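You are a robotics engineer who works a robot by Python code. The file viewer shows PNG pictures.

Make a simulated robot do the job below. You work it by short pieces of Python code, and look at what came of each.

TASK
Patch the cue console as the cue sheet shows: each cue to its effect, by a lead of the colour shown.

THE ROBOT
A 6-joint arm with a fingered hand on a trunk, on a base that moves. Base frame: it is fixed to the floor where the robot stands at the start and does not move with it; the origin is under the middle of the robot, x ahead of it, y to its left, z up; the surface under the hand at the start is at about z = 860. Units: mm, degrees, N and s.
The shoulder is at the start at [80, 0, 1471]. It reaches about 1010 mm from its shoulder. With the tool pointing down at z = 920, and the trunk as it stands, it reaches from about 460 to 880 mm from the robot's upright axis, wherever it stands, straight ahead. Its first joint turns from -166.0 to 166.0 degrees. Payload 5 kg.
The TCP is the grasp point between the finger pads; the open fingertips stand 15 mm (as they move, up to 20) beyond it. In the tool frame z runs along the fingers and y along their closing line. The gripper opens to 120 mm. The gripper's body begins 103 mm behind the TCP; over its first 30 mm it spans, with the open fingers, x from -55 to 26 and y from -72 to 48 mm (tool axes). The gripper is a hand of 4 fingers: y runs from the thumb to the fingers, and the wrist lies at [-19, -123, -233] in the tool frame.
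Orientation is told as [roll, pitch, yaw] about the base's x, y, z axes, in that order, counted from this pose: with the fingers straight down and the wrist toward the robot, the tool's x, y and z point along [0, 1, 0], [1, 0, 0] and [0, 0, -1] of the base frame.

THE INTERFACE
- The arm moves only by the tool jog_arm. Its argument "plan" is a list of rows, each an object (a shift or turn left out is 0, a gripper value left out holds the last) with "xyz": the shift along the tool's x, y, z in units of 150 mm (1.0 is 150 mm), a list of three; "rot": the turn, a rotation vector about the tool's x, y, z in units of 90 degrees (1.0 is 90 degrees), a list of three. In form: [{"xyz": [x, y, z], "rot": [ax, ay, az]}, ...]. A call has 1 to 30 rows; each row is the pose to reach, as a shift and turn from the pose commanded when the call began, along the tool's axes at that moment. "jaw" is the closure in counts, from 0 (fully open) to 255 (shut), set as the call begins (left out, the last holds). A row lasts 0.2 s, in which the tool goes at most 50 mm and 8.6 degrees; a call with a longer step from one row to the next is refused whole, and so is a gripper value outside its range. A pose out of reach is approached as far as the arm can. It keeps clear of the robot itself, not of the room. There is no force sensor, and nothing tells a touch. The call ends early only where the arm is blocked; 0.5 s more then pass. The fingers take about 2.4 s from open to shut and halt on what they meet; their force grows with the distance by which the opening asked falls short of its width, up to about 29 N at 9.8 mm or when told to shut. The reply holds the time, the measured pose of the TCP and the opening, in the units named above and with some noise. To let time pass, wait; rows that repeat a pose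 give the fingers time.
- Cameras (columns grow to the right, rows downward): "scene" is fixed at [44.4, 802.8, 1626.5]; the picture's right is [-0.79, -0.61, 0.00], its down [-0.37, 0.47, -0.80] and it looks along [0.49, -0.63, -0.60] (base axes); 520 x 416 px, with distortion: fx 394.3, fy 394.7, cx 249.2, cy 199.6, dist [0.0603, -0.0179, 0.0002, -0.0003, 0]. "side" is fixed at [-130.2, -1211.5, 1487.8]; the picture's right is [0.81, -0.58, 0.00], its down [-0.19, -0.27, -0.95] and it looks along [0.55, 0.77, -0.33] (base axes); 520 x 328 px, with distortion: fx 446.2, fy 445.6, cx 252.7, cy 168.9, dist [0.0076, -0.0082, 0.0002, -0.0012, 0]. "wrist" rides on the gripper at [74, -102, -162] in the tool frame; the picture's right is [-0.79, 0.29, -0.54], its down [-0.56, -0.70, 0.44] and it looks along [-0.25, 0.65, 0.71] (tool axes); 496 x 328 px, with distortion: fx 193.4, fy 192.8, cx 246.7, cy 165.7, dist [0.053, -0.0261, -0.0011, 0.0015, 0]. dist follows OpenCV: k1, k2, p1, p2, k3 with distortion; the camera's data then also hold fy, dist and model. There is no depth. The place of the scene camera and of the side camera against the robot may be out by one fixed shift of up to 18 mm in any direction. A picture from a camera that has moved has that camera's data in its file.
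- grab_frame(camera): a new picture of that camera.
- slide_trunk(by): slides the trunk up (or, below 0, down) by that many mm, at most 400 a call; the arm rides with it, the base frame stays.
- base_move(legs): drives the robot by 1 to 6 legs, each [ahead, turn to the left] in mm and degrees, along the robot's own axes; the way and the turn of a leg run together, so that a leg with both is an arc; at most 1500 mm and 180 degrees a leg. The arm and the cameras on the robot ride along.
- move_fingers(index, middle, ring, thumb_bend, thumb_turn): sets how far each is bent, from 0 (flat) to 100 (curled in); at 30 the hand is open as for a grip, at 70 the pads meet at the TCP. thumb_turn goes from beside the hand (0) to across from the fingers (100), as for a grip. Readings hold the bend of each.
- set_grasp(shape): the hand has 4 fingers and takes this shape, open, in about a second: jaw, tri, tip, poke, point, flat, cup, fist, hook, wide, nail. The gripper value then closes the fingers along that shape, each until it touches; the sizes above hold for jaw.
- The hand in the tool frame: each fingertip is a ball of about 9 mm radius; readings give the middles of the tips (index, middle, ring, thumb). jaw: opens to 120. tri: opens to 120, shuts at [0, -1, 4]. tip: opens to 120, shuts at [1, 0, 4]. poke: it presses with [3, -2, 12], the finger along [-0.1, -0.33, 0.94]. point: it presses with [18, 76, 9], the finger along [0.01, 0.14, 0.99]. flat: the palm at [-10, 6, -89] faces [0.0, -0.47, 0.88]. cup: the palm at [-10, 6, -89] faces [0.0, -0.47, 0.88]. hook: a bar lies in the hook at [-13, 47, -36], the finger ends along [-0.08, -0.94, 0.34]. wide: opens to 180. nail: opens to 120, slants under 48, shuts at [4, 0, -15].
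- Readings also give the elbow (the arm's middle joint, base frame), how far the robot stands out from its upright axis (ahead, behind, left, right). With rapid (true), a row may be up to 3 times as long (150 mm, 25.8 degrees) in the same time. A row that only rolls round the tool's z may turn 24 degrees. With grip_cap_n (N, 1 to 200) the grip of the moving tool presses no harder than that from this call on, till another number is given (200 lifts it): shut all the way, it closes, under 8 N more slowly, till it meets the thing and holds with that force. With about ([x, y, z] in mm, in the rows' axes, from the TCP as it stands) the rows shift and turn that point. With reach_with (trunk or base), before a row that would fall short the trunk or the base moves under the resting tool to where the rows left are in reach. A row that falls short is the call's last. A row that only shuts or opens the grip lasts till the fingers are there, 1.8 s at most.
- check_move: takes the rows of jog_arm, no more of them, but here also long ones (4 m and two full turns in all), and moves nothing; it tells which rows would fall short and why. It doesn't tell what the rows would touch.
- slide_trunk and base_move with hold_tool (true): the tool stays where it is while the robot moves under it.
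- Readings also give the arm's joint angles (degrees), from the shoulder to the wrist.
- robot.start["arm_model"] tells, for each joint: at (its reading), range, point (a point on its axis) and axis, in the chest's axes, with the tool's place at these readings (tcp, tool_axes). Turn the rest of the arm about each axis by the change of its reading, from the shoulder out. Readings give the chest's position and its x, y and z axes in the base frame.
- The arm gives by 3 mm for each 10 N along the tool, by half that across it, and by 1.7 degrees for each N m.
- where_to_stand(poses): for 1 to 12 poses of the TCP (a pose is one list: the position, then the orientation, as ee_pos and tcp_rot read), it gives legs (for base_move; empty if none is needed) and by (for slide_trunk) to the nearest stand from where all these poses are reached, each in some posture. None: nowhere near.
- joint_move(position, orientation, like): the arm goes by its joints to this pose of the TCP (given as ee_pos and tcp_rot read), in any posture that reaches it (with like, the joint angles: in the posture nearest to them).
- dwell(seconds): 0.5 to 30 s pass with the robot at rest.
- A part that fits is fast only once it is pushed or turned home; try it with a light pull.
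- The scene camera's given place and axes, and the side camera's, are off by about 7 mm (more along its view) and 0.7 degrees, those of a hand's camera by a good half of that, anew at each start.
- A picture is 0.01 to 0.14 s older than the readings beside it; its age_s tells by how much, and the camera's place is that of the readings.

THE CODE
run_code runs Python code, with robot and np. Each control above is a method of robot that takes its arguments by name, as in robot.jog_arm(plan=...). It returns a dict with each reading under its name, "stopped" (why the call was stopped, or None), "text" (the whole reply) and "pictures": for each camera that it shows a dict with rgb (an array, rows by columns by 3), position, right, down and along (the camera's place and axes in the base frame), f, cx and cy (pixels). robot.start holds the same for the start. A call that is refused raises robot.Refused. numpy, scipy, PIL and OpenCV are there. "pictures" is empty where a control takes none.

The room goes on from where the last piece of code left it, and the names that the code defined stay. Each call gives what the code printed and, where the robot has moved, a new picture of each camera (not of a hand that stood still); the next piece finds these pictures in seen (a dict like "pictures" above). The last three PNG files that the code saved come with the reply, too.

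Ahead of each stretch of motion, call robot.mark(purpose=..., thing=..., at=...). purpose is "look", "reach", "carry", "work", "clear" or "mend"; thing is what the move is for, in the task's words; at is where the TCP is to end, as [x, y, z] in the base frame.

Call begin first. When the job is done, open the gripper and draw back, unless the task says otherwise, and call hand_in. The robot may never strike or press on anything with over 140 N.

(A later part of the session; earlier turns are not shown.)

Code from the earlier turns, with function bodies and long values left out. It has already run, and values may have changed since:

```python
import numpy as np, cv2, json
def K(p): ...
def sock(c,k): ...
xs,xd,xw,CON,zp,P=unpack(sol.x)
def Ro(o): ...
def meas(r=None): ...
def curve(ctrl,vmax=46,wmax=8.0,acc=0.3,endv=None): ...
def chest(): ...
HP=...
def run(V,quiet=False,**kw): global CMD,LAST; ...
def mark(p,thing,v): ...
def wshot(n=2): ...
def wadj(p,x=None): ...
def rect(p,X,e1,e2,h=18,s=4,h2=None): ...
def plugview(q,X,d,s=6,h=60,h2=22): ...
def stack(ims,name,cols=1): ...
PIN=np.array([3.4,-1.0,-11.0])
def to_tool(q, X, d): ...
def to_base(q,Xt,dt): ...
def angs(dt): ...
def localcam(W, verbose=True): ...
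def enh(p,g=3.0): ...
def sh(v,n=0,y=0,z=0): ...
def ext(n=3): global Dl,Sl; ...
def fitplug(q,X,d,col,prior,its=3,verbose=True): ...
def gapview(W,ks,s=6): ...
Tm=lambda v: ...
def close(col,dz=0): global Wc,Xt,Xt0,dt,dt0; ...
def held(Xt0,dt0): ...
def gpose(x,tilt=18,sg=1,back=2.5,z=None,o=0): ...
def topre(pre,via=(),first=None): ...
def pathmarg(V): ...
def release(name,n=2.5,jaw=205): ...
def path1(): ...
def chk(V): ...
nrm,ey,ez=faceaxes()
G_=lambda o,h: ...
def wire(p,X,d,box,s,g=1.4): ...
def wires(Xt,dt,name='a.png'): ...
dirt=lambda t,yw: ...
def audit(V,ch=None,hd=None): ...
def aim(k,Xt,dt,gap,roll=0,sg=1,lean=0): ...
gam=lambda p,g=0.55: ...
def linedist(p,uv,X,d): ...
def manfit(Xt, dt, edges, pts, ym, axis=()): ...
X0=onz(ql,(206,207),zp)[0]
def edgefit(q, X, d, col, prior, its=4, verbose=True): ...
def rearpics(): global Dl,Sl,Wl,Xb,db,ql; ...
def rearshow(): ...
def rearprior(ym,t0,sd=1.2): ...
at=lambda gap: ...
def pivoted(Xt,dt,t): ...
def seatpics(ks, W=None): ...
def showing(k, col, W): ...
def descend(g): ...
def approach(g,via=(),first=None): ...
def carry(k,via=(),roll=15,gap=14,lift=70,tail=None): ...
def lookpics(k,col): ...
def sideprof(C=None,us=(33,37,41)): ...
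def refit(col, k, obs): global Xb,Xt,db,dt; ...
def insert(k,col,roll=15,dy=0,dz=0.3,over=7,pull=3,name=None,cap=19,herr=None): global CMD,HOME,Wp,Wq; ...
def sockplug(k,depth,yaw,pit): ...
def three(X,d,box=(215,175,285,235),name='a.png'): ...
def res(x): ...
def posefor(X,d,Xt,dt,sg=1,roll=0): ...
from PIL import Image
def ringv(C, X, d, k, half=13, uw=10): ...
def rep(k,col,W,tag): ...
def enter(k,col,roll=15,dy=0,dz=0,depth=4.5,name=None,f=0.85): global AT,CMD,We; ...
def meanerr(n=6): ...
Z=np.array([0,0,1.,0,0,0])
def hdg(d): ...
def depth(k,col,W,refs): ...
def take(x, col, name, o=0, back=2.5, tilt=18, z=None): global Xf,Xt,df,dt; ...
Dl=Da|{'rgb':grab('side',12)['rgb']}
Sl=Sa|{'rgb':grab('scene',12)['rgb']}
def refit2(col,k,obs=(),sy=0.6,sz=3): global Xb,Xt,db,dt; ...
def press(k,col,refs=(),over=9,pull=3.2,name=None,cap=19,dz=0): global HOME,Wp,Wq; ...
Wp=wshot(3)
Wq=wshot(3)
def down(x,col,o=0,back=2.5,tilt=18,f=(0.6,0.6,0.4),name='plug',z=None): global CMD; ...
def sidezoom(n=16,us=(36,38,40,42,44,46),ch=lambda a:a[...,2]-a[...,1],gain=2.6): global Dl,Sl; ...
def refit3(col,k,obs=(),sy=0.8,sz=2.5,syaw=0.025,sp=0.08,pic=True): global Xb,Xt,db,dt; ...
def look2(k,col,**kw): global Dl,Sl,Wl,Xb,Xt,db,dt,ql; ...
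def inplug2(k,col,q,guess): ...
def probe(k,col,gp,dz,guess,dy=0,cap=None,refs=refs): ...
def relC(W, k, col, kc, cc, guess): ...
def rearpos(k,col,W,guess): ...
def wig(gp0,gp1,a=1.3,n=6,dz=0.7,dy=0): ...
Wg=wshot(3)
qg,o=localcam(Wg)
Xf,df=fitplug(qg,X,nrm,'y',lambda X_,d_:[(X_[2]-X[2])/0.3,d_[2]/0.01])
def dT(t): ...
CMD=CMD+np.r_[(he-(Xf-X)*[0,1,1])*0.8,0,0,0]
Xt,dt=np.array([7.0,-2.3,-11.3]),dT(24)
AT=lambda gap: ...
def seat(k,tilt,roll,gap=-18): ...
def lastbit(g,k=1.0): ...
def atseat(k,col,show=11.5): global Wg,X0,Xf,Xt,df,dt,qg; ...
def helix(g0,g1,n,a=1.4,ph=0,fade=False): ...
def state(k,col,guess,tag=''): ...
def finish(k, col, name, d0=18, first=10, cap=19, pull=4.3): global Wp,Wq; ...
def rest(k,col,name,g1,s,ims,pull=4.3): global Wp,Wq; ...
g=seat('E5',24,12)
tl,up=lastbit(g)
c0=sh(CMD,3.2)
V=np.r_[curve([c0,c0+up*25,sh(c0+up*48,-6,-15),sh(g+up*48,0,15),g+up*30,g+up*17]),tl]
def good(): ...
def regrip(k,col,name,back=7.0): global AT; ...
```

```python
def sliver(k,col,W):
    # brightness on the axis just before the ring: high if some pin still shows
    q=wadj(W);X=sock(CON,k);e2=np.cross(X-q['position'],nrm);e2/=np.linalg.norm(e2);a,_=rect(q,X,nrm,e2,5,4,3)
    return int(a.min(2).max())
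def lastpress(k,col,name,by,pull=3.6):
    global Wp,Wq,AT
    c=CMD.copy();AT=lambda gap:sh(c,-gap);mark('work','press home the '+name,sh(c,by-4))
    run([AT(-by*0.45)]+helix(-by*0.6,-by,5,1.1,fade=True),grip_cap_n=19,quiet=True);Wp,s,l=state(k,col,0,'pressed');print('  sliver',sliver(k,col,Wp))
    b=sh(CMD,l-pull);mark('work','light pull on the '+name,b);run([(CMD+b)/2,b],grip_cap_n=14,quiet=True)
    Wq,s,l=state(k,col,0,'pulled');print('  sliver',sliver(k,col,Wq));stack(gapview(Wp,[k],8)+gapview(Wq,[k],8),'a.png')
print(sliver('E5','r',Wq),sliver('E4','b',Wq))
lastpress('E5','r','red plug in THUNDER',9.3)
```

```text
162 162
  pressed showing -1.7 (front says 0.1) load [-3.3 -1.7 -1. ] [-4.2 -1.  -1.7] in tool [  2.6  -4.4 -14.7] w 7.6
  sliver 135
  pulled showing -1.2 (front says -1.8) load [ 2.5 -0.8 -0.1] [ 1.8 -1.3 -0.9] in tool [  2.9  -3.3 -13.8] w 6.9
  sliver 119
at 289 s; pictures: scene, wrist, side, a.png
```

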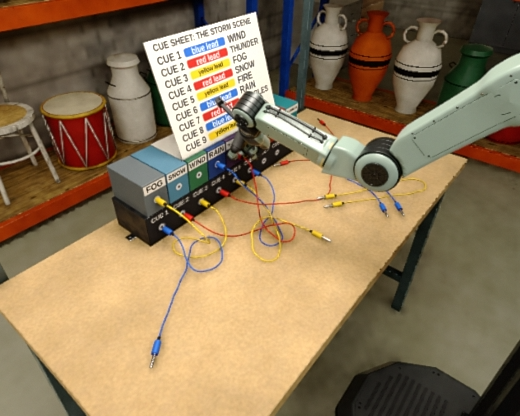

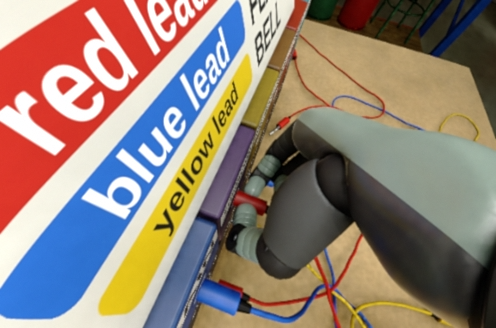

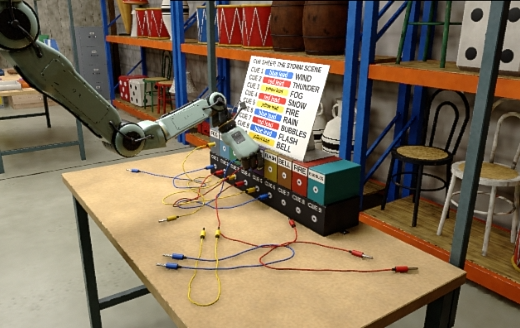

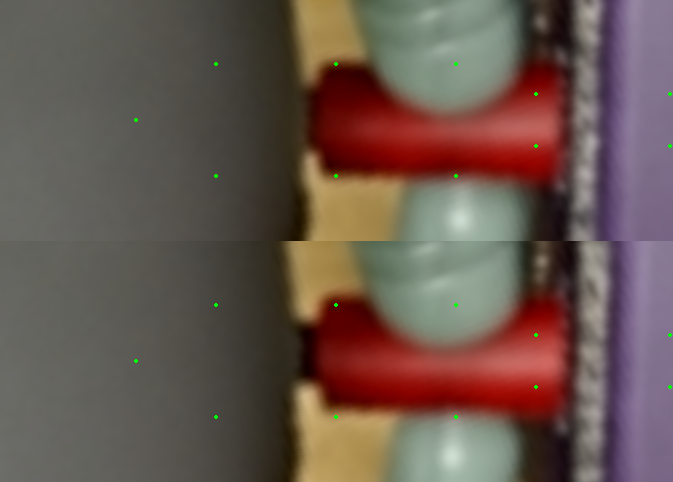

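```python
ext()
def big(p,box,s,name): Image.fromarray(np.clip(p['rgb'][box[1]:box[3],box[0]:box[2]],0,255).astype(np.uint8)).resize(((box[2]-box[0])*s,(box[3]-box[1])*s),Image.BICUBIC).save(name)
big(gam(Sl,0.85),(140,140,340,290),7,'a.png');big(gam(Dl,0.85),(130,130,330,250),7,'b.png');big(Wq,(150,150,450,328),5,'c.png')
print(HP)
ch,hd=chest()
for dz in (0,-60,-120):
    for k in ('C1','C2'):
        for t,r_ in ((33,15),(33,25),(28,25)): print(dz,k,t,r_,audit([seat(k,t,r_,gp) for gp in (-18,-36)],ch+[0,0,dz],hd))
```

```text
[[  29.   45.  -80.]
 [ -60.   30.  -90.]
 [ -45.   10.  -40.]
 [  29.  -60. -110.]
 [ -60.  -60. -150.]
 [  74. -102. -162.]
 [  18.   40.  -40.]
 [   0.   28.    4.]
 [   0.  -28.    4.]]
0 C1 33 15 OUT OF REACH at rows [0, 1]
0 C1 33 25 OUT OF REACH at rows [0, 1]
0 C1 28 25 OUT OF REACH at rows [0, 1]
0 C2 33 15 rows 2 margin 16 bend 18 step 17 elbow x 350 (>15) z 1206 gap 7 qend [-29.  52.  18. -39. -64. 151.]
0 C2 33 25 rows 2 margin 29 bend 39 step 8 elbow x 332 (>15) z 1177 gap 7 qend [-26.  43.  39. -28. -67. 143.]
0 C2 28 25 rows 2 margin 33 bend 35 step 9 elbow x 345 (>15) z 1188 gap 8 qend [-25.  45.  35. -25. -69. 138.]
-60 C1 33 15 OUT OF REACH at rows [1]
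-60 C1 33 25 rows 2 margin 25 bend 34 step 9 elbow x 348 (>15) z 1156 gap 7 qend [-32.  51.  34. -29. -72. 147.]
-60 C1 28 25 rows 2 margin 27 bend 29 step 11 elbow x 361 (>15) z 1170 gap 8 qend [-31.  54.  29. -25. -73. 142.]
-60 C2 33 15 rows 2 margin 33 bend 44 step 7 elbow x 336 (>15) z 1129 gap 7 qend [-29.  45.  44. -36. -79. 139.]
-60 C2 33 25 rows 2 margin 34 bend 53 step 6 elbow x 327 (>15) z 1110 gap 7 qend [-26.  40.  53. -26. -78. 137.]
-60 C2 28 25 rows 2 margin 32 bend 51 step 6 elbow x 339 (>15) z 1121 gap 8 qend [-25.  43.  51. -23. -80. 132.]
-120 C1 33 15 rows 2 margin 28 bend 34 step 9 elbow x 355 (>15) z 1120 gap 7 qend [-34.  55.  34. -36. -82. 144.]
-120 C1 33 25 rows 2 margin 29 bend 48 step 7 elbow x 346 (>15) z 1093 gap 7 qend [-32.  49.  48. -27. -83. 141.]
-120 C1 28 25 rows 2 margin 27 bend 44 step 7 elbow x 358 (>15) z 1106 gap 8 qend [-31.  51.  44. -24. -84. 137.]
-120 C2 33 15 rows 2 margin 25 bend 55 step 6 elbow x 337 (>15) z 1069 gap 7 qend [-29.  44.  55. -35. -88. 133.]
-120 C2 33 25 rows 2 margin 26 bend 63 step 5 elbow x 331 (>15) z 1055 gap 7 qend [-26.  41.  63. -26. -87. 132.]
-120 C2 28 25 rows 2 margin 23 bend 60 step 5 elbow x 343 (>15) z 1066 gap 8 qend [-25.  43.  60. -23. -89. 129.]
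at 289 s; pictures: a.png, b.png, c.png
```

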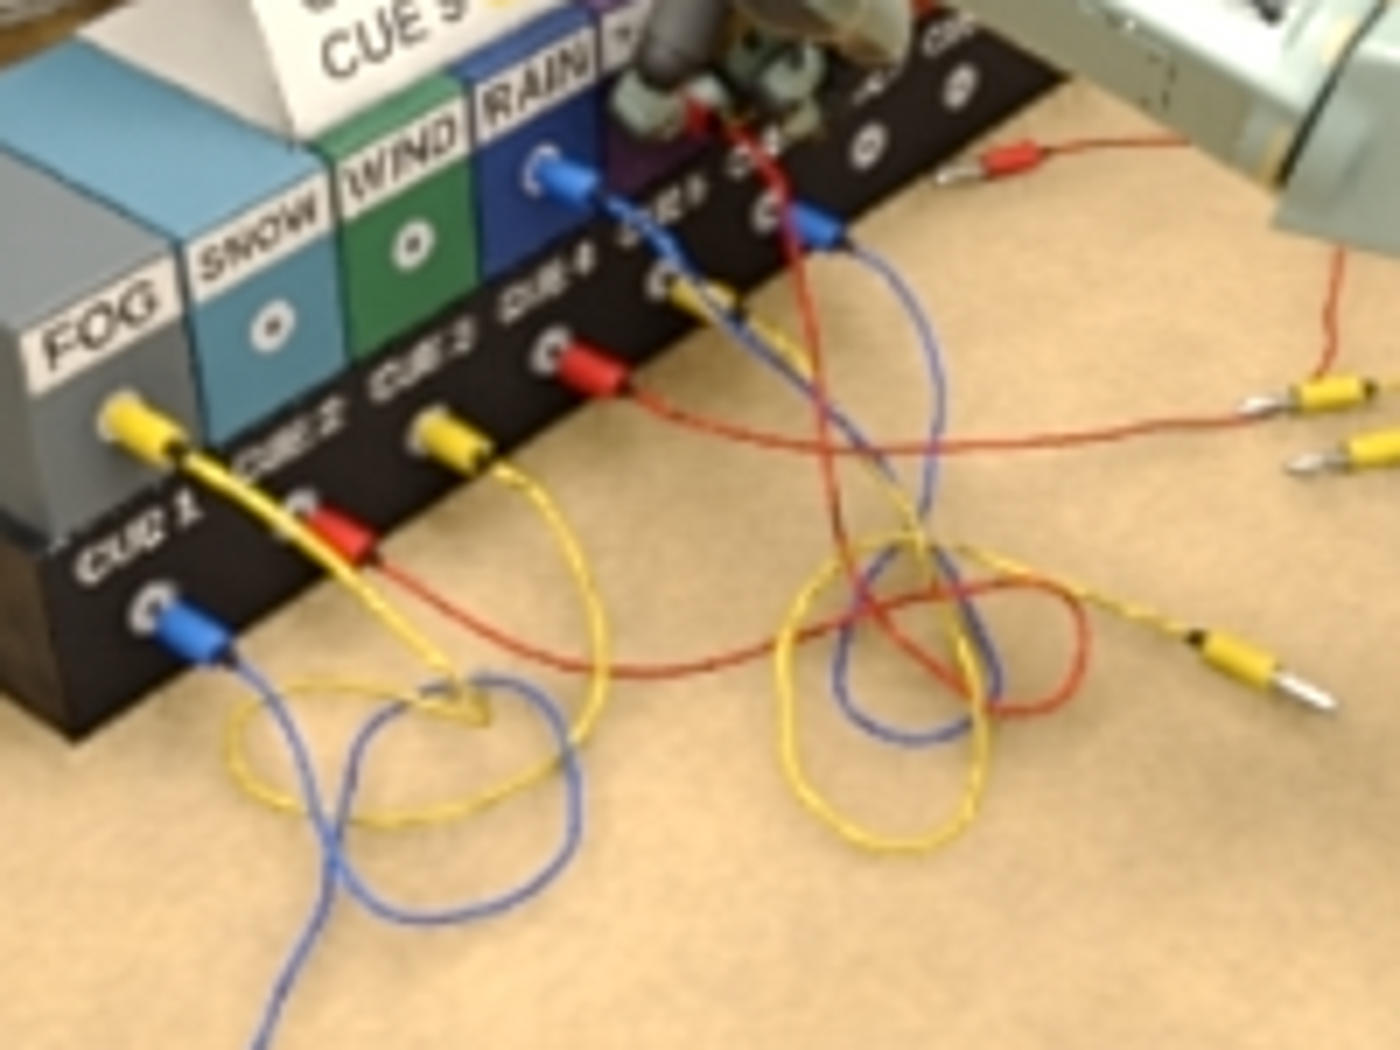

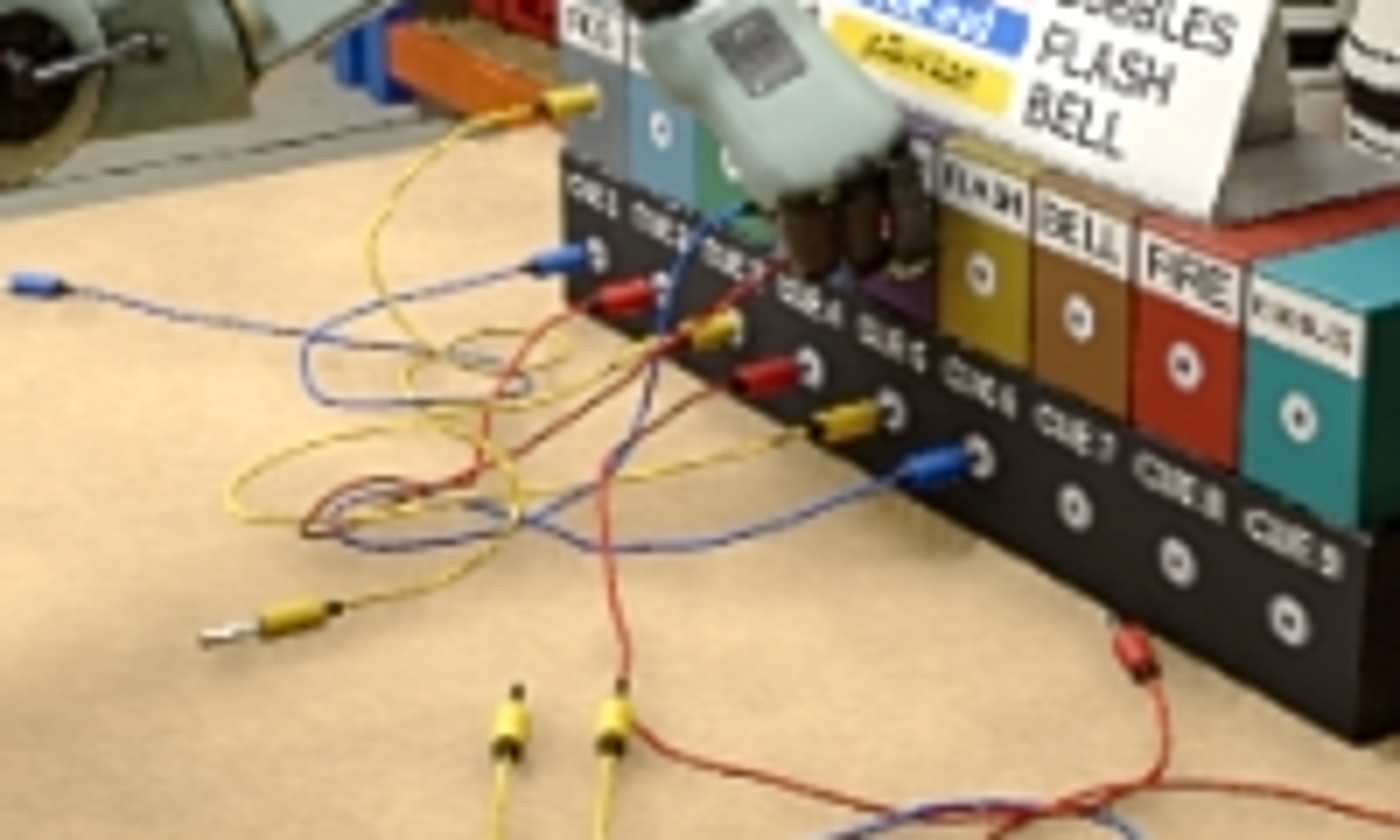

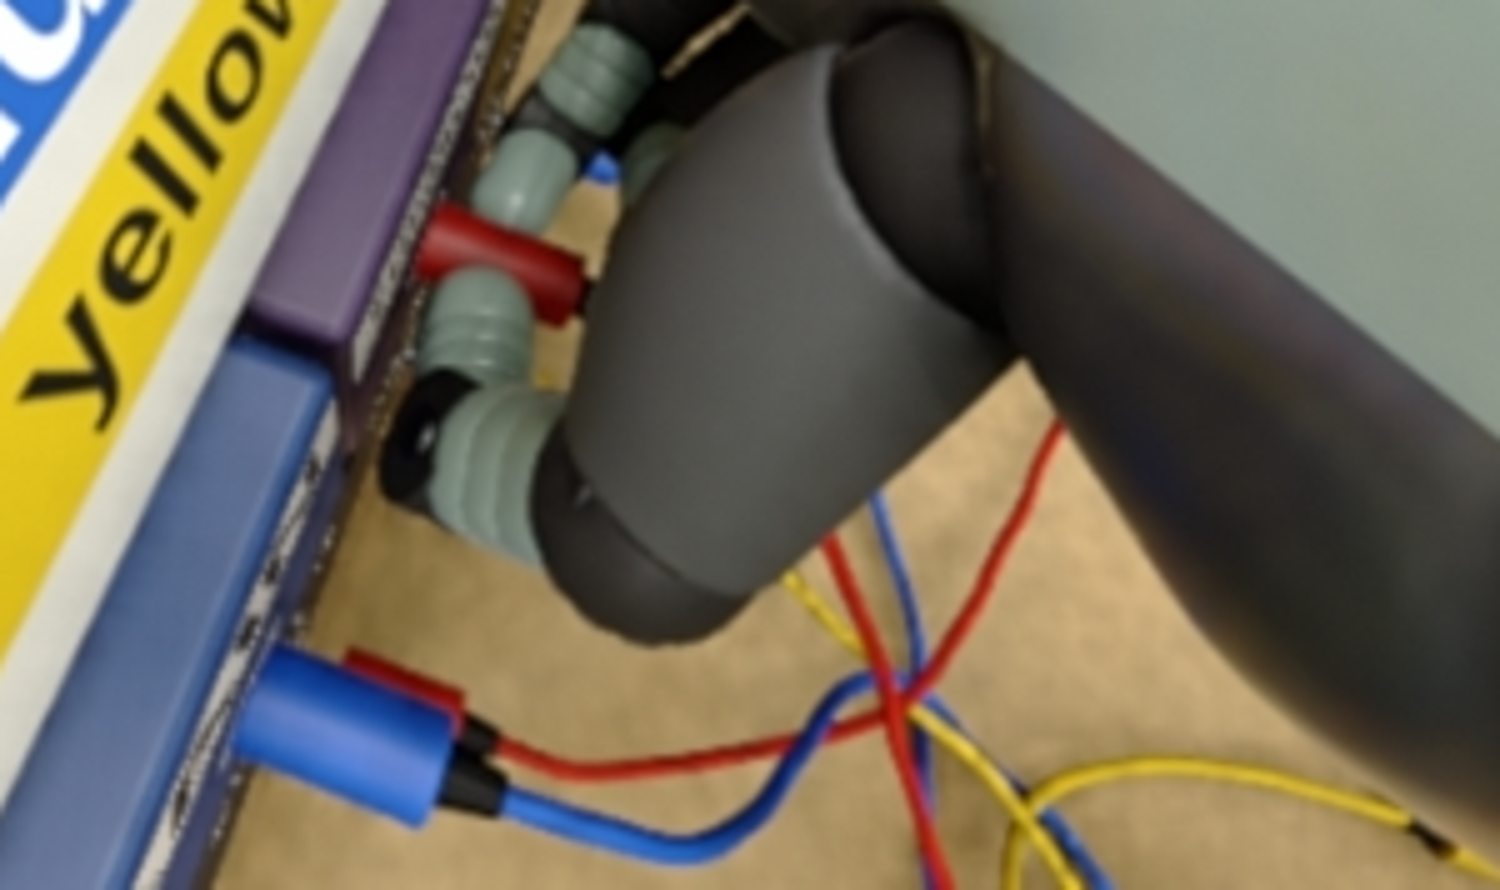

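```python
g=seat('C6',30,14);tl,up=lastbit(g);c0=sh(CMD,2.3);u0=np.r_[-Ro(CMD[3:])[:,2],0,0,0]
mid=g+up*42+100*Z
V=curve([c0,c0+u0*25,sh(c0+u0*50,-8,-15),sh(mid,-4,20,6),mid]);print(audit(V),mid)
ch,hd=chest();V2=np.r_[[g+up*32,g+up*19],tl];print(audit(V2,ch-[0,0,100],hd))
release('red plug in THUNDER',2.3,jaw=203)
mark('mend','blue plug in CUE 6, to press it home',g);run(V)
LAST=robot.slide_trunk(by=-100);CMD=CMD-100*Z;print(LAST['stopped'],meas()-CMD)
run(V2);atseat('C6','b',12)
```

```text
rows 5 margin 20 bend 74 step 7 elbow x 294 (>15) z 1122 gap 17 qend [ -1.  26.  91. -25. -91.  99.] [ 689.39  -72.41 1036.82   -1.14   30.     14.  ]
rows 5 margin 25 bend 82 step 3 elbow x 295 (>15) z 1024 gap 26 qend [ -1.  28.  82. -26. -85. 102.]
t 291.4 stop None pose [ 690.6  -72.  1037.3   -0.8   29.7   14.1] err [ 1.2  0.4  0.5  0.3 -0.3  0.1] w 25.6 tips [4.1, 22.2, -13.5] [2.7, -21.7, -16.9] chz 1471.1
None [ 0.59  1.4   1.63  0.34 -0.3   0.  ]
t 294.4 stop None pose [710.7 -63.7 902.   -0.7  30.2  13.9] err [ 0.1  0.3  0.5  0.4  0.2 -0.1] w 25.6 tips [4.1, 22.2, -13.5] [2.7, -21.7, -16.9] chz 1372.2
 sockets ['E6', 'E7'] shift [0.19 0.68 0.2  0.01 0.   0.01] cost 0.3
 fit cost 0.5 pin n=0 rms 0.00 body n=3 w 13.9 tip nan front 15.7 rear -16.3
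 off [0.6 0.5 0. ] hdg -1.1 in tool [  5.78  -3.05 -12.06] [30.05  0.4 ] he [ 1.3 -0.3 -0.2]
at 294 s; pictures: scene, wrist, side, a.png
```

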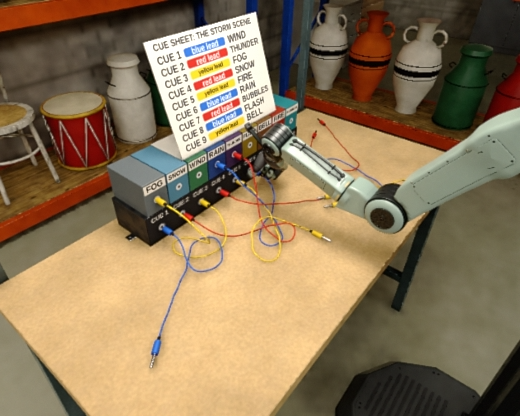

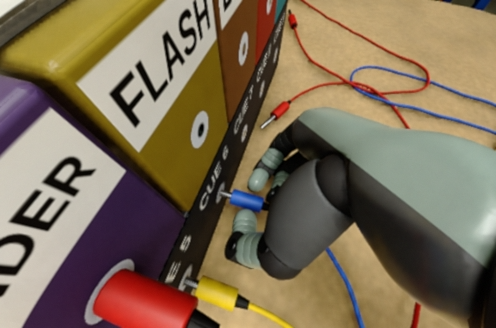

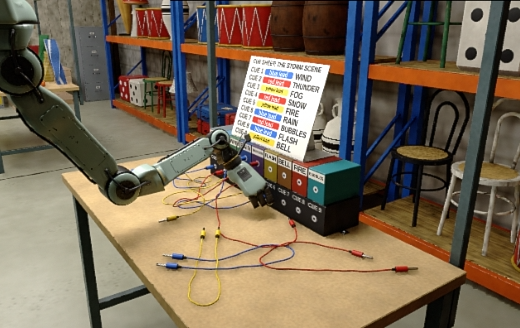

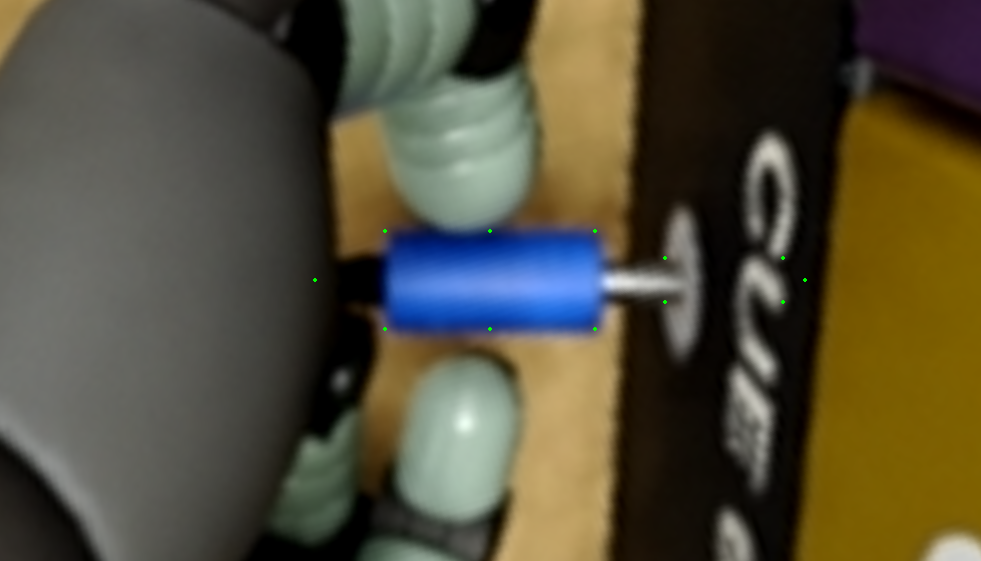

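```python
def rest(k,col,name,g1,s,ims,pull=3.6,l=-4):
    global Wp,Wq
    g2=g1-(s+1.0)-max(0.3,5.0+l);n=max(3,int(round((g1-g2)/1.4)))
    run(helix(g1,g2,n,1.2,ph=1.257*6,fade=True),quiet=True);Wp,s,l=state(k,col,0,'pressed');ims+=gapview(Wp,[k],8)
    if s>1.0 or LAST['gripper_width']<4.5: stack(ims,'a.png');print('NOT HOME');return False
    b=sh(CMD,l-pull);mark('work','light pull on the '+name,b);run([(CMD+b)/2,b],grip_cap_n=14,quiet=True)
    Wq,s,l=state(k,col,0,'pulled');ims+=gapview(Wq,[k],8);stack(ims,'a.png');return s<1.0
def finish(k,col,name,d0=18,first=10,cap=19,pull=3.6):
    mark('work','press home the '+name,AT(-30))
    g1=-d0-first;run([AT(-d0-3)]+helix(-d0-4,g1,6,1.5),grip_cap_n=cap,quiet=True)
    W,s,l=state(k,col,30-d0-4,'half');ims=gapview(W,[k],8)
    if s>30-d0-2 or LAST['gripper_width']<4.5: stack(ims,'a.png');print('STUCK');return False
    return rest(k,col,name,g1,s,ims,pull,l)
print(regrip('C6','b','blue plug in CUE 6'))
```

```text
t 295.9 stop None pose [710.3 -63.6 902.1  -0.8  30.2  13.9] err [ 0.9 -0.4  0.6  0.3  0.2 -0.1] w 9.8 tips [5.2, 11.8, -14.8] [3.1, -17.8, -16.6] chz 1372.2
 fix [-1.2  0.8  0. ] depth 18.6 rows 2 margin 31 bend 78 step 1 elbow x 312 (>15) z 1035 gap 10 qend [ -1.  30.  78. -26. -84. 103.]
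  half showing 5.1 (front says 4.4) load [-0.8 -0.7 -0.4] [-0.8 -1.4  0.3] in tool [  5.8  -1.1 -12.9] w 8.3
  pressed showing -1.4 (front says -1.1) load [-4.9 -0.6  0.2] [-6.4 -1.3 -0.4] in tool [  5.6  -2.1 -11.9] w 8.4
  pulled showing -1.6 (front says -1.0) load [3.2 0.1 0.6] [ 3.4 -0.3  1.8] in tool [  6.1  -1.2 -11.4] w 7.5
True
at 300 s; pictures: scene, wrist, side, a.png
```

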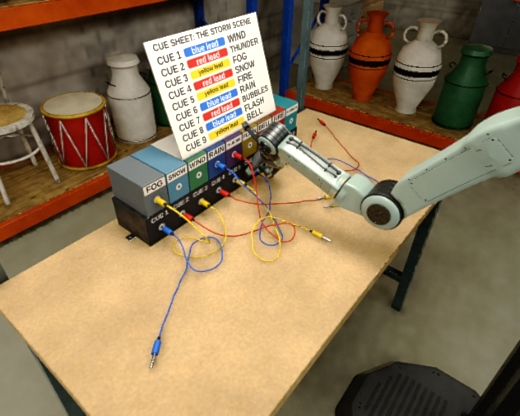

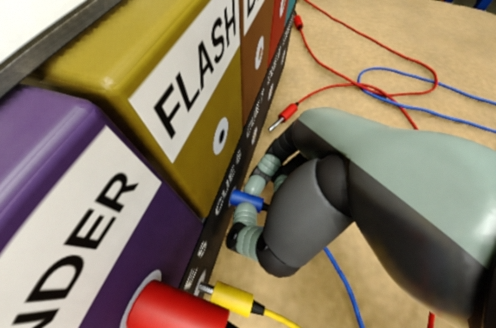

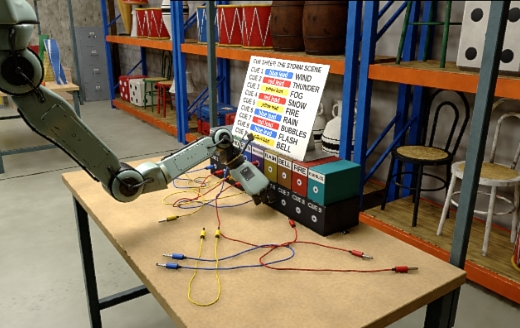

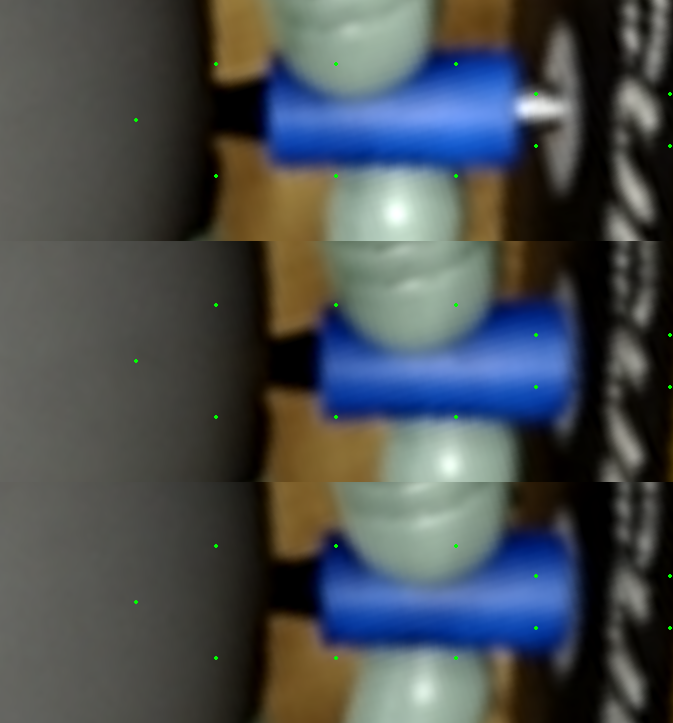

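```python
def hop(k,tilt,roll,h=34,backn=8):
    g=seat(k,tilt,roll);tl,up=lastbit(g);c0=sh(CMD,3.0);u0=np.r_[-Ro(CMD[3:])[:,2],0,0,0];sg=np.sign(g[1]-c0[1])
    a=sh(c0+u0*(h+8),-backn-6,12*sg);a[3:]=(c0[3:]+2*g[3:])/3
    return g,np.r_[curve([c0,sh(c0+u0*22,-3),a,sh(g+up*(h+8),-backn,-12*sg),g+up*27,g+up*17],vmax=32),tl]
g,V=hop('C5',34,13);print(audit(V),V[:,:3].round(0))
release('blue plug in CUE 6',3.0,jaw=203)
mark('mend','yellow plug in CUE 5, to press it home',g);run(V);atseat('C5','y',12)
```

```text
rows 9 margin 25 bend 82 step 6 elbow x 280 (>15) z 1015 gap 19 qend [-10.  27.  82. -31. -85. 112.] [[717. -65. 911.]
 [700. -61. 927.]
 [686. -35. 935.]
 [687.  -7. 931.]
 [697.   6. 922.]
 [703.   9. 915.]
 [707.  10. 909.]
 [710.  11. 904.]
 [712.  12. 901.]]
t 303.5 stop None pose [713.1  13.  904.8  -0.8  34.   13.2] err [0.9 0.9 3.4 0.3 0.  0.2] w 25.1 tips [4.2, 22.0, -14.9] [2.3, -22.5, -17.2] chz 1370.1
 sockets ['E6'] shift [-0.33 -0.13  0.38  0.01 -0.    0.01] cost 0.1
 fit cost 0.2 pin n=0 rms 0.00 body n=3 w 14.5 tip nan front 15.8 rear -17.6
 off [ 2.6 -0.3  0. ] hdg 4.8 in tool [ 7.39 -1.44 -9.91] [35.35 -5.5 ] he [0.8 0.4 1.1]
at 304 s; pictures: scene, wrist, side, a.png
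```

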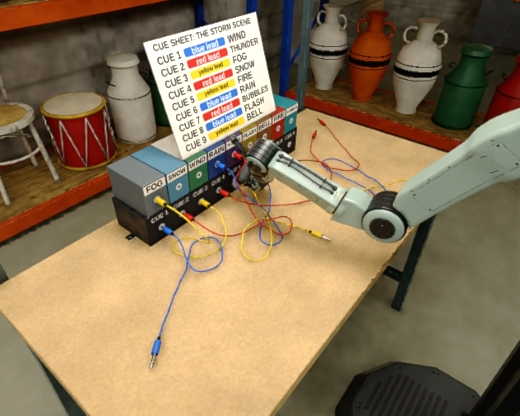

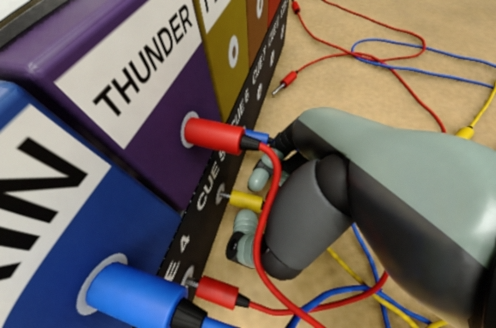

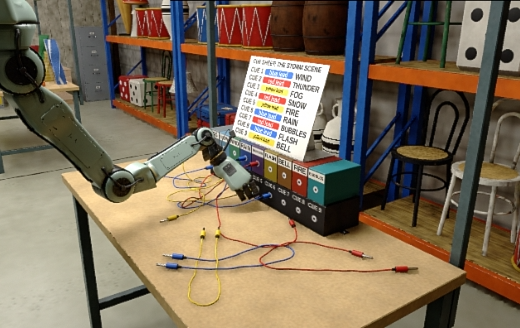

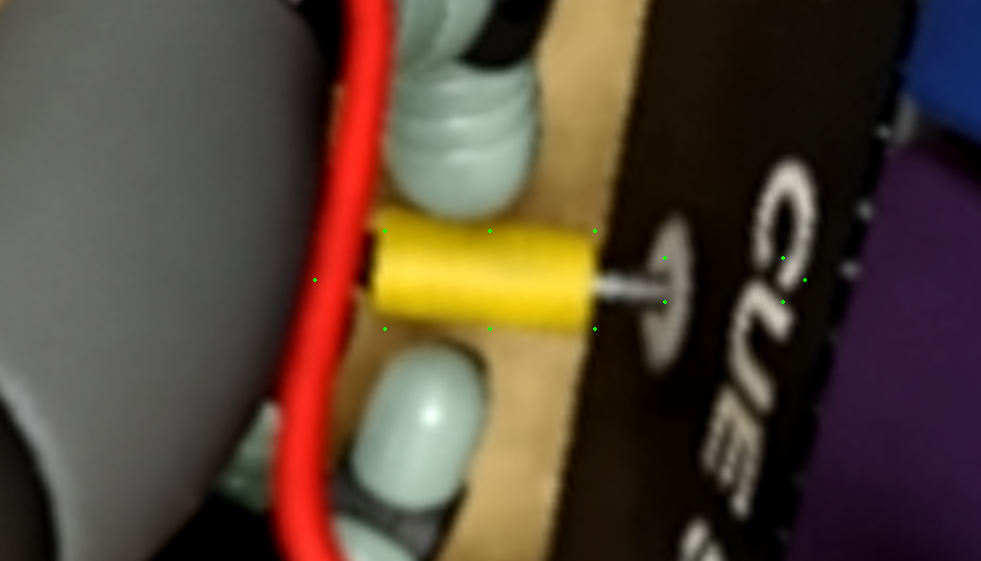

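```python
def atseat(k,col,show=11.5):
    global Wg,qg,Xf,df,Xt,dt,X0
    Wg=wshot(3);qg,o=localcam(Wg);X0=sock(CON,k)-(15.7+show)*nrm
    Xf,df=fitplug(qg,X0,nrm,col,lambda X_,d_:[(X_[2]-X0[2])/0.3,d_[2]/0.01,(d_@ey)/0.006]);Xt,dt=to_tool(qg,Xf,df)
    print(' off',(Xf-X0).round(1),'hdg %.1f'%hdg(df),'in tool',Xt,angs(dt),'he',(to_base(qg,PIN,nrm)[0]-CMD[:3]).round(1))
    plugview(enh(qg,1.3),Xf,df,s=7,h=70,h2=40).save('b.png')
def good(): return abs(Xt[0]-7)<3.5 and abs(Xt[1]+2.3)<3.0 and -14.5<Xt[2]<-8.5
atseat('C5','y',11)
if good(): print(regrip('C5','y','yellow plug in CUE 5'))
```

```text
sockets ['E6'] shift [-0.33 -0.13  0.39  0.01 -0.    0.01] cost 0.1
 fit cost 0.9 pin n=0 rms 0.00 body n=3 w 14.6 tip nan front 15.7 rear -17.7
 off [1.6 0.9 0. ] hdg -1.1 in tool [ 7.3  -2.58 -9.65] [33.99  0.29] he [0.8 0.4 1.1]
t 305.0 stop None pose [714.2  13.5 901.8  -1.   34.1  13.3] err [0.5 1.4 2.  0.1 0.1 0.3] w 9.3 tips [5.7, 11.7, -15.4] [3.1, -16.3, -16.9] chz 1370.7
 fix [ 1.5  0.  -1.5] depth 20.6 rows 2 margin 32 bend 77 step 1 elbow x 306 (>15) z 1032 gap 9 qend [-10.  29.  77. -31. -83. 113.]
  half showing 9.3 (front says 8.1) load [-6.4 -0.9  1.8] [-6.5 -0.6  0.3] in tool [  4.3  -2.  -12.8] w 9.0
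STUCK
False
at 307 s; pictures: scene, wrist, side, b.png, a.png
```

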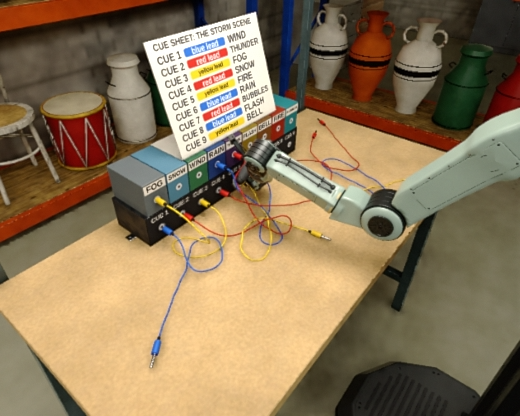

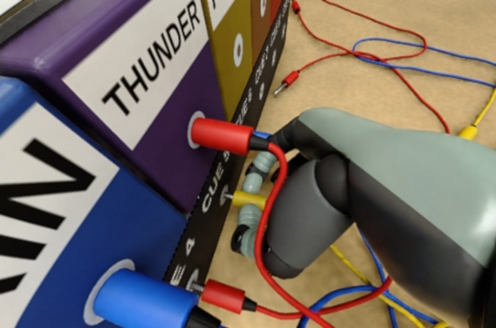

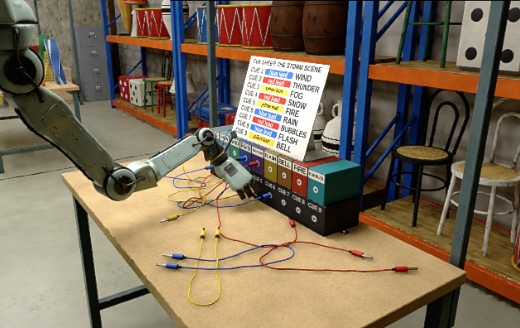

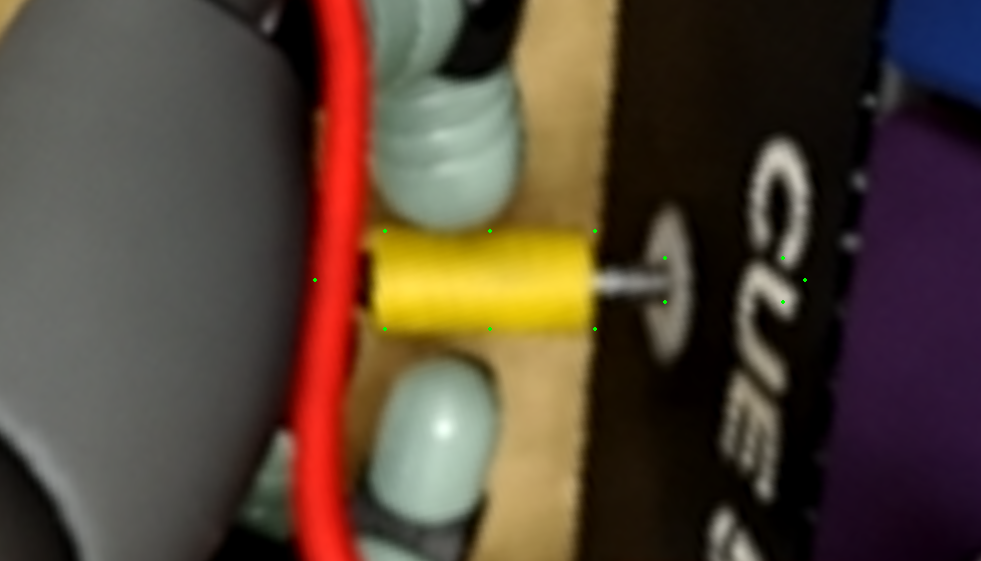

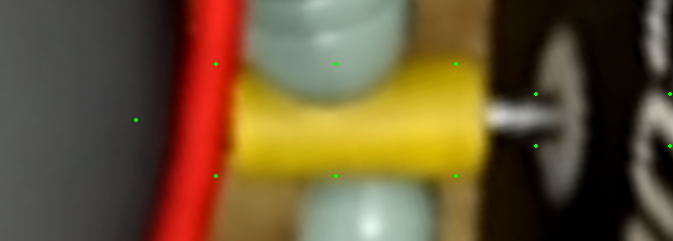

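```python
g1=-30.6
run(helix(g1,g1,7,2.3,ph=1.257,fade=True),quiet=True);W,s,l=state('C5','y',7,'wiggled');stack(gapview(W,['C5'],8),'a.png')
```

```text
wiggled showing 8.7 (front says 7.6) load [-5.7 -0.   2. ] [-5.1 -0.4  0.9] in tool [  4.2  -2.3 -12.6] w 9.0
at 308 s; pictures: scene, wrist, side, a.png
```

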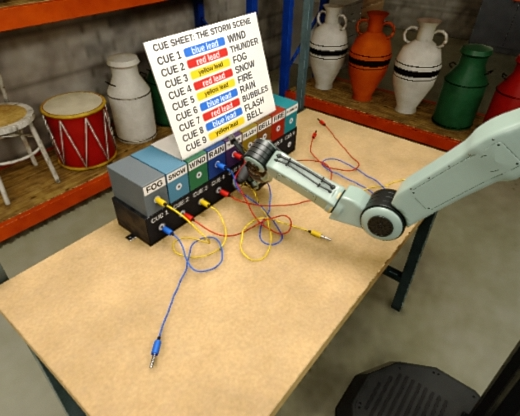

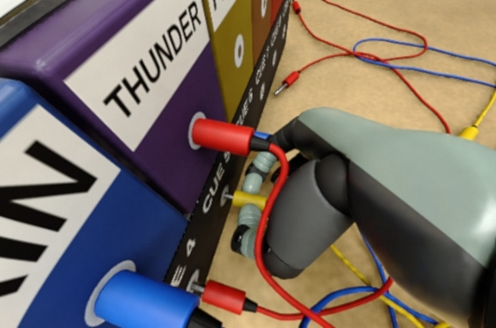

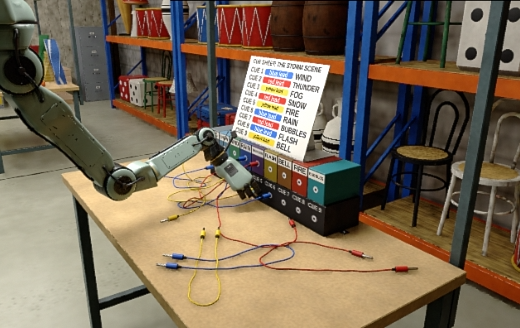

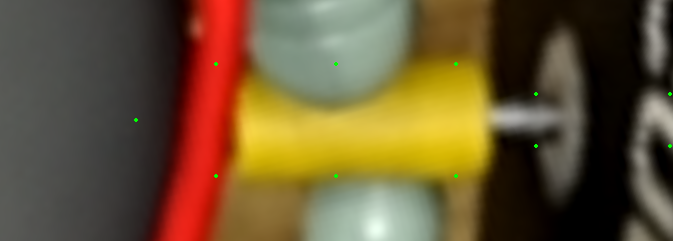

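```python
AT0=AT;AT=lambda gap:sh(AT0(gap),0,0,-2.5)
run(helix(g1,g1-1,6,1.3,ph=-1.257,fade=True),quiet=True);g1-=1;W,s,l=state('C5','y',6,'lower');stack(gapview(W,['C5'],8),'a.png')
```

```text
lower showing 8.1 (front says 7.2) load [-6.  -0.7  3.7] [-5.6 -0.6  2.9] in tool [  4.3  -3.1 -13.2] w 9.2
at 310 s; pictures: scene, wrist, side, a.png
```

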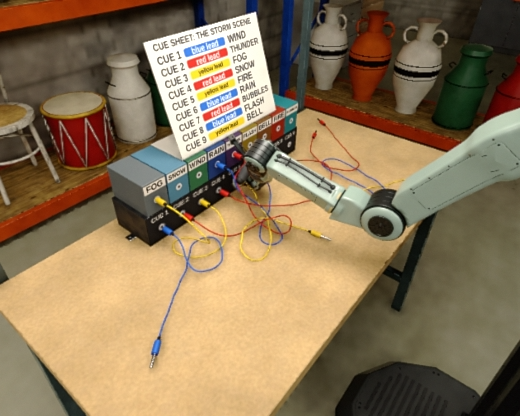

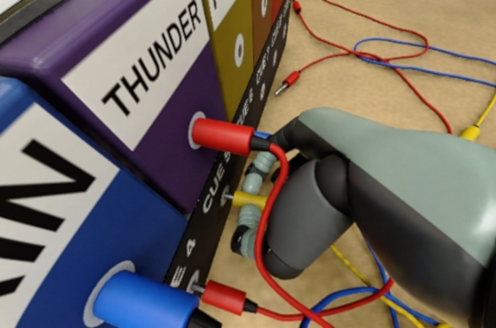

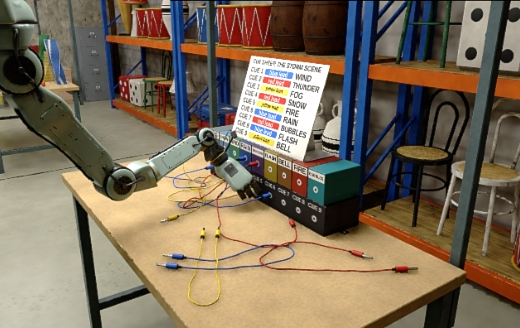

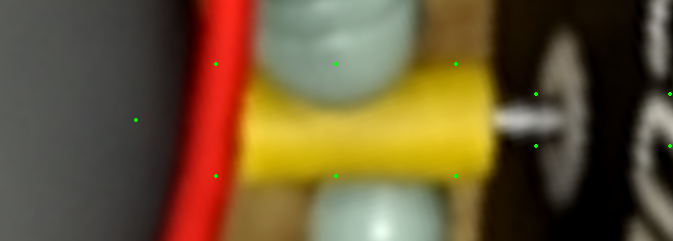

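```python
AT=lambda gap:sh(AT0(gap),0,0,-0.5)
run(helix(g1,g1-4,6,1.8,ph=0,fade=True),quiet=True,grip_cap_n=21);g1-=4;W,s,l=state('C5','y',5,'on');stack(gapview(W,['C5'],8),'a.png')
```

```text
on showing 3.3 (front says 3.7) load [-5.3 -0.3  3.1] [-4.2 -0.7  2. ] in tool [  3.8  -2.4 -12.1] w 9.1
at 311 s; pictures: scene, wrist, side, a.png
```

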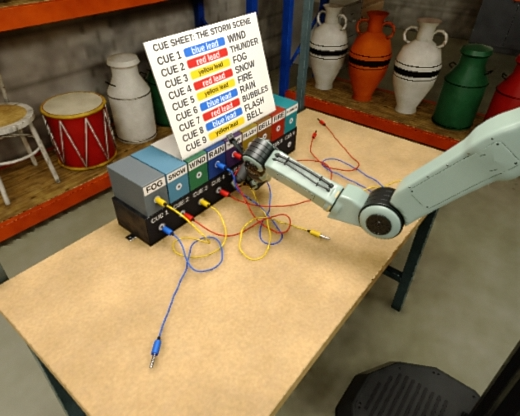

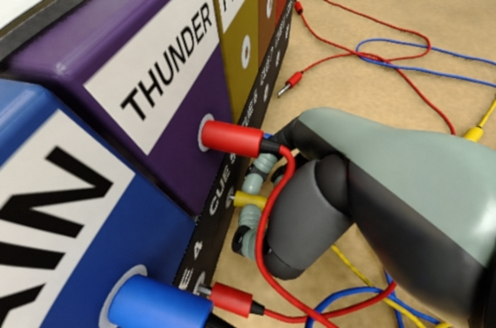

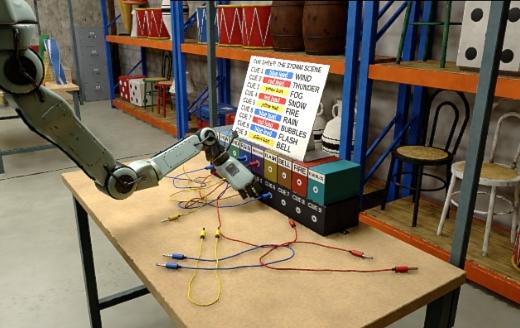

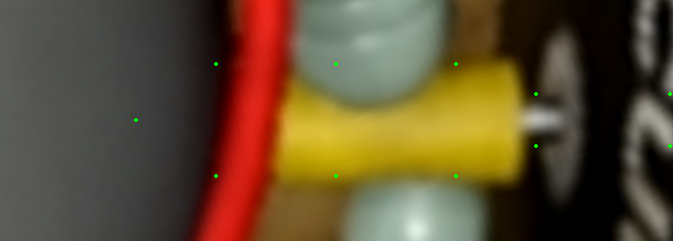

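```python
run(helix(g1,g1-7,7,1.6,ph=0,fade=True),quiet=True);g1-=7;Wp,s,l=state('C5','y',0,'pressed');ims=gapview(Wp,['C5'],8)
if s<0:
    b=sh(CMD,l-3.6,0,1);mark('work','light pull on the yellow plug in CUE 5',b);run([(CMD+b)/2,b],grip_cap_n=14,quiet=True)
    Wq,s,l=state('C5','y',0,'pulled');ims+=gapview(Wq,['C5'],8)
stack(ims,'a.png')
```

```text
pressed showing -2.5 (front says 0.5) load [-7.  -1.2  2. ] [-6.4  0.   2.1] in tool [  4.7  -3.6 -12.5] w 9.1
  pulled showing -1.8 (front says -0.8) load [ 2.5 -0.2  2.6] [ 3.1 -0.6  2. ] in tool [  4.3  -2.  -11.3] w 7.3
at 314 s; pictures: scene, wrist, side, a.png
```

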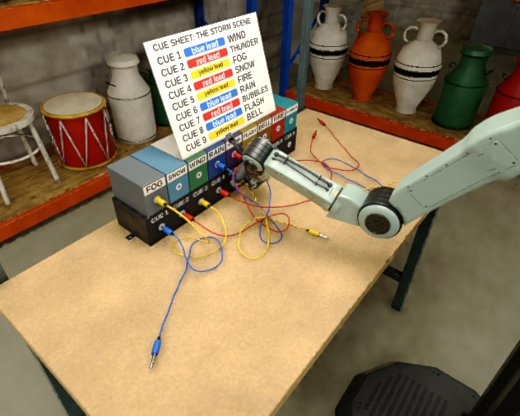

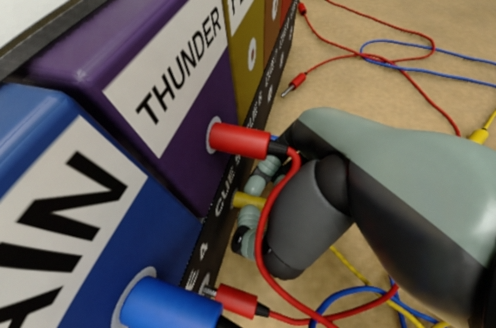

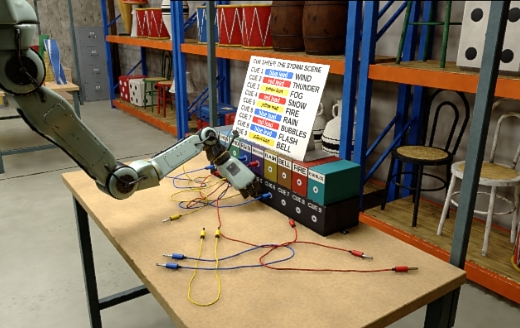

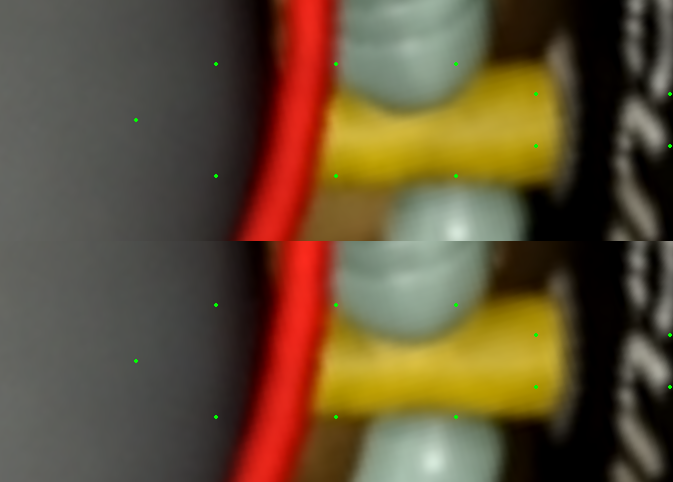

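```python
W=wshot(8);q=wadj(W)
stack([plugview(gam(q,0.6),sock(CON,k)-15*nrm,nrm,s=20,h=28,h2=14) for k in ('C5','E5')],'a.png')
```

```text
at 314 s; pictures: a.png
```

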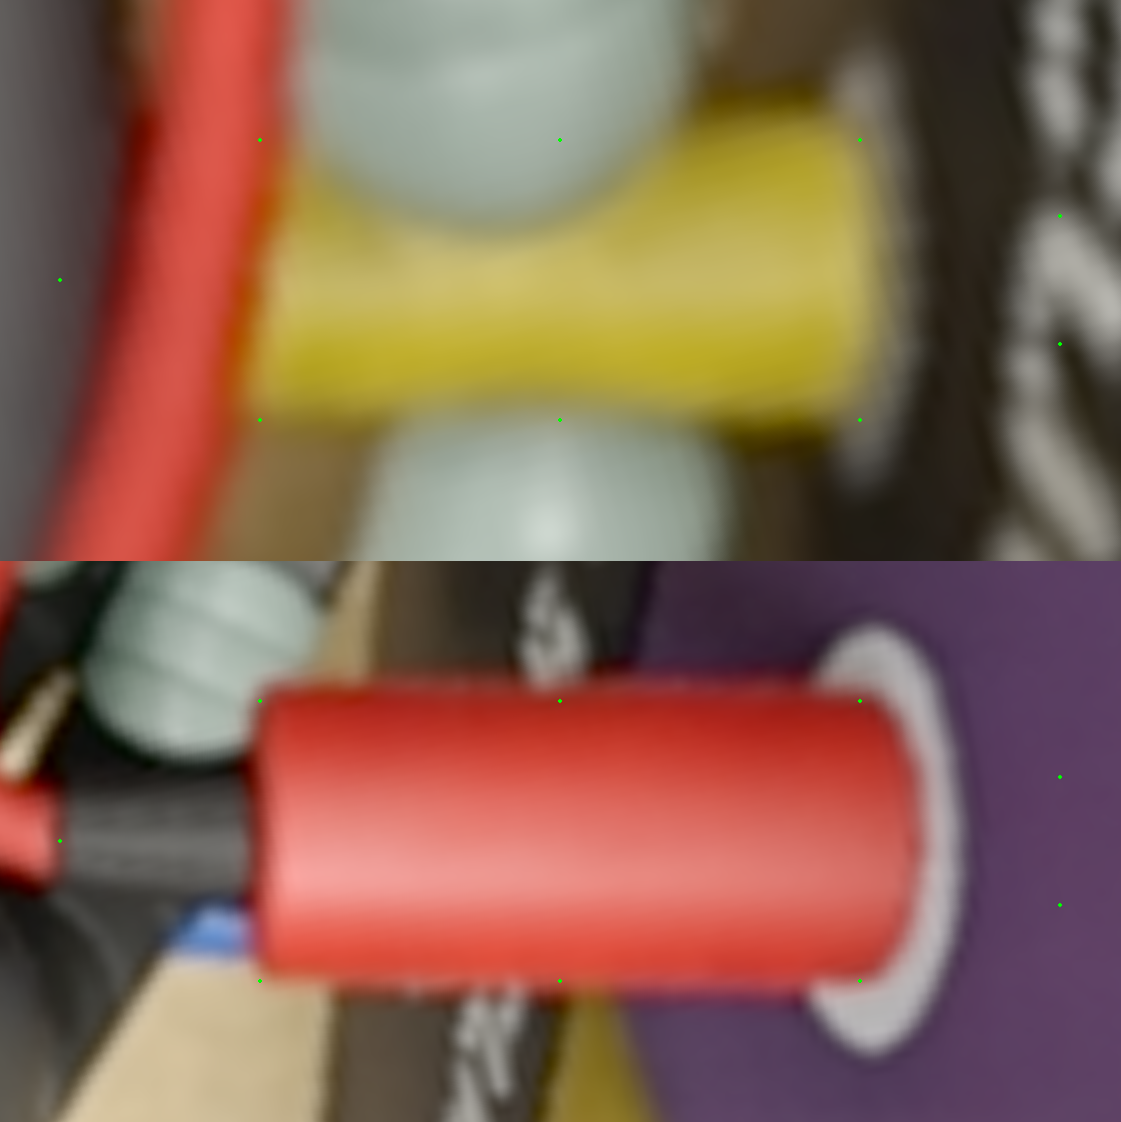

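```python
c=CMD.copy();AT=lambda gap:sh(c,-gap,0,-0.3);mark('work','press home the yellow plug in CUE 5',sh(c,4))
run([AT(-5)]+helix(-8,-11.8,6,1.7,fade=True),grip_cap_n=21,quiet=True);Wp,s,l=state('C5','y',0,'pressed')
b=sh(CMD,l-3.2,0,0.8);mark('work','light pull on the yellow plug in CUE 5',b);run([(CMD+b)/2,b],grip_cap_n=14,quiet=True)
Wq,s,l=state('C5','y',0,'pulled');W2=wshot(8)
stack([plugview(gam(wadj(w),0.6),sock(CON,'C5')-15*nrm,nrm,s=20,h=28,h2=14) for w in (W,W2)],'a.png')
```

```text
pressed showing -2.1 (front says -0.0) load [-8.9 -1.1  1.5] [-8.2 -0.3 -0.4] in tool [  4.7  -3.5 -12.2] w 8.6
  pulled showing -1.4 (front says -0.5) load [ 2.2 -0.3  1.6] [ 2.8 -0.2  1.1] in tool [  4.6  -2.3 -11.5] w 6.4
at 316 s; pictures: scene, wrist, side, a.png
```

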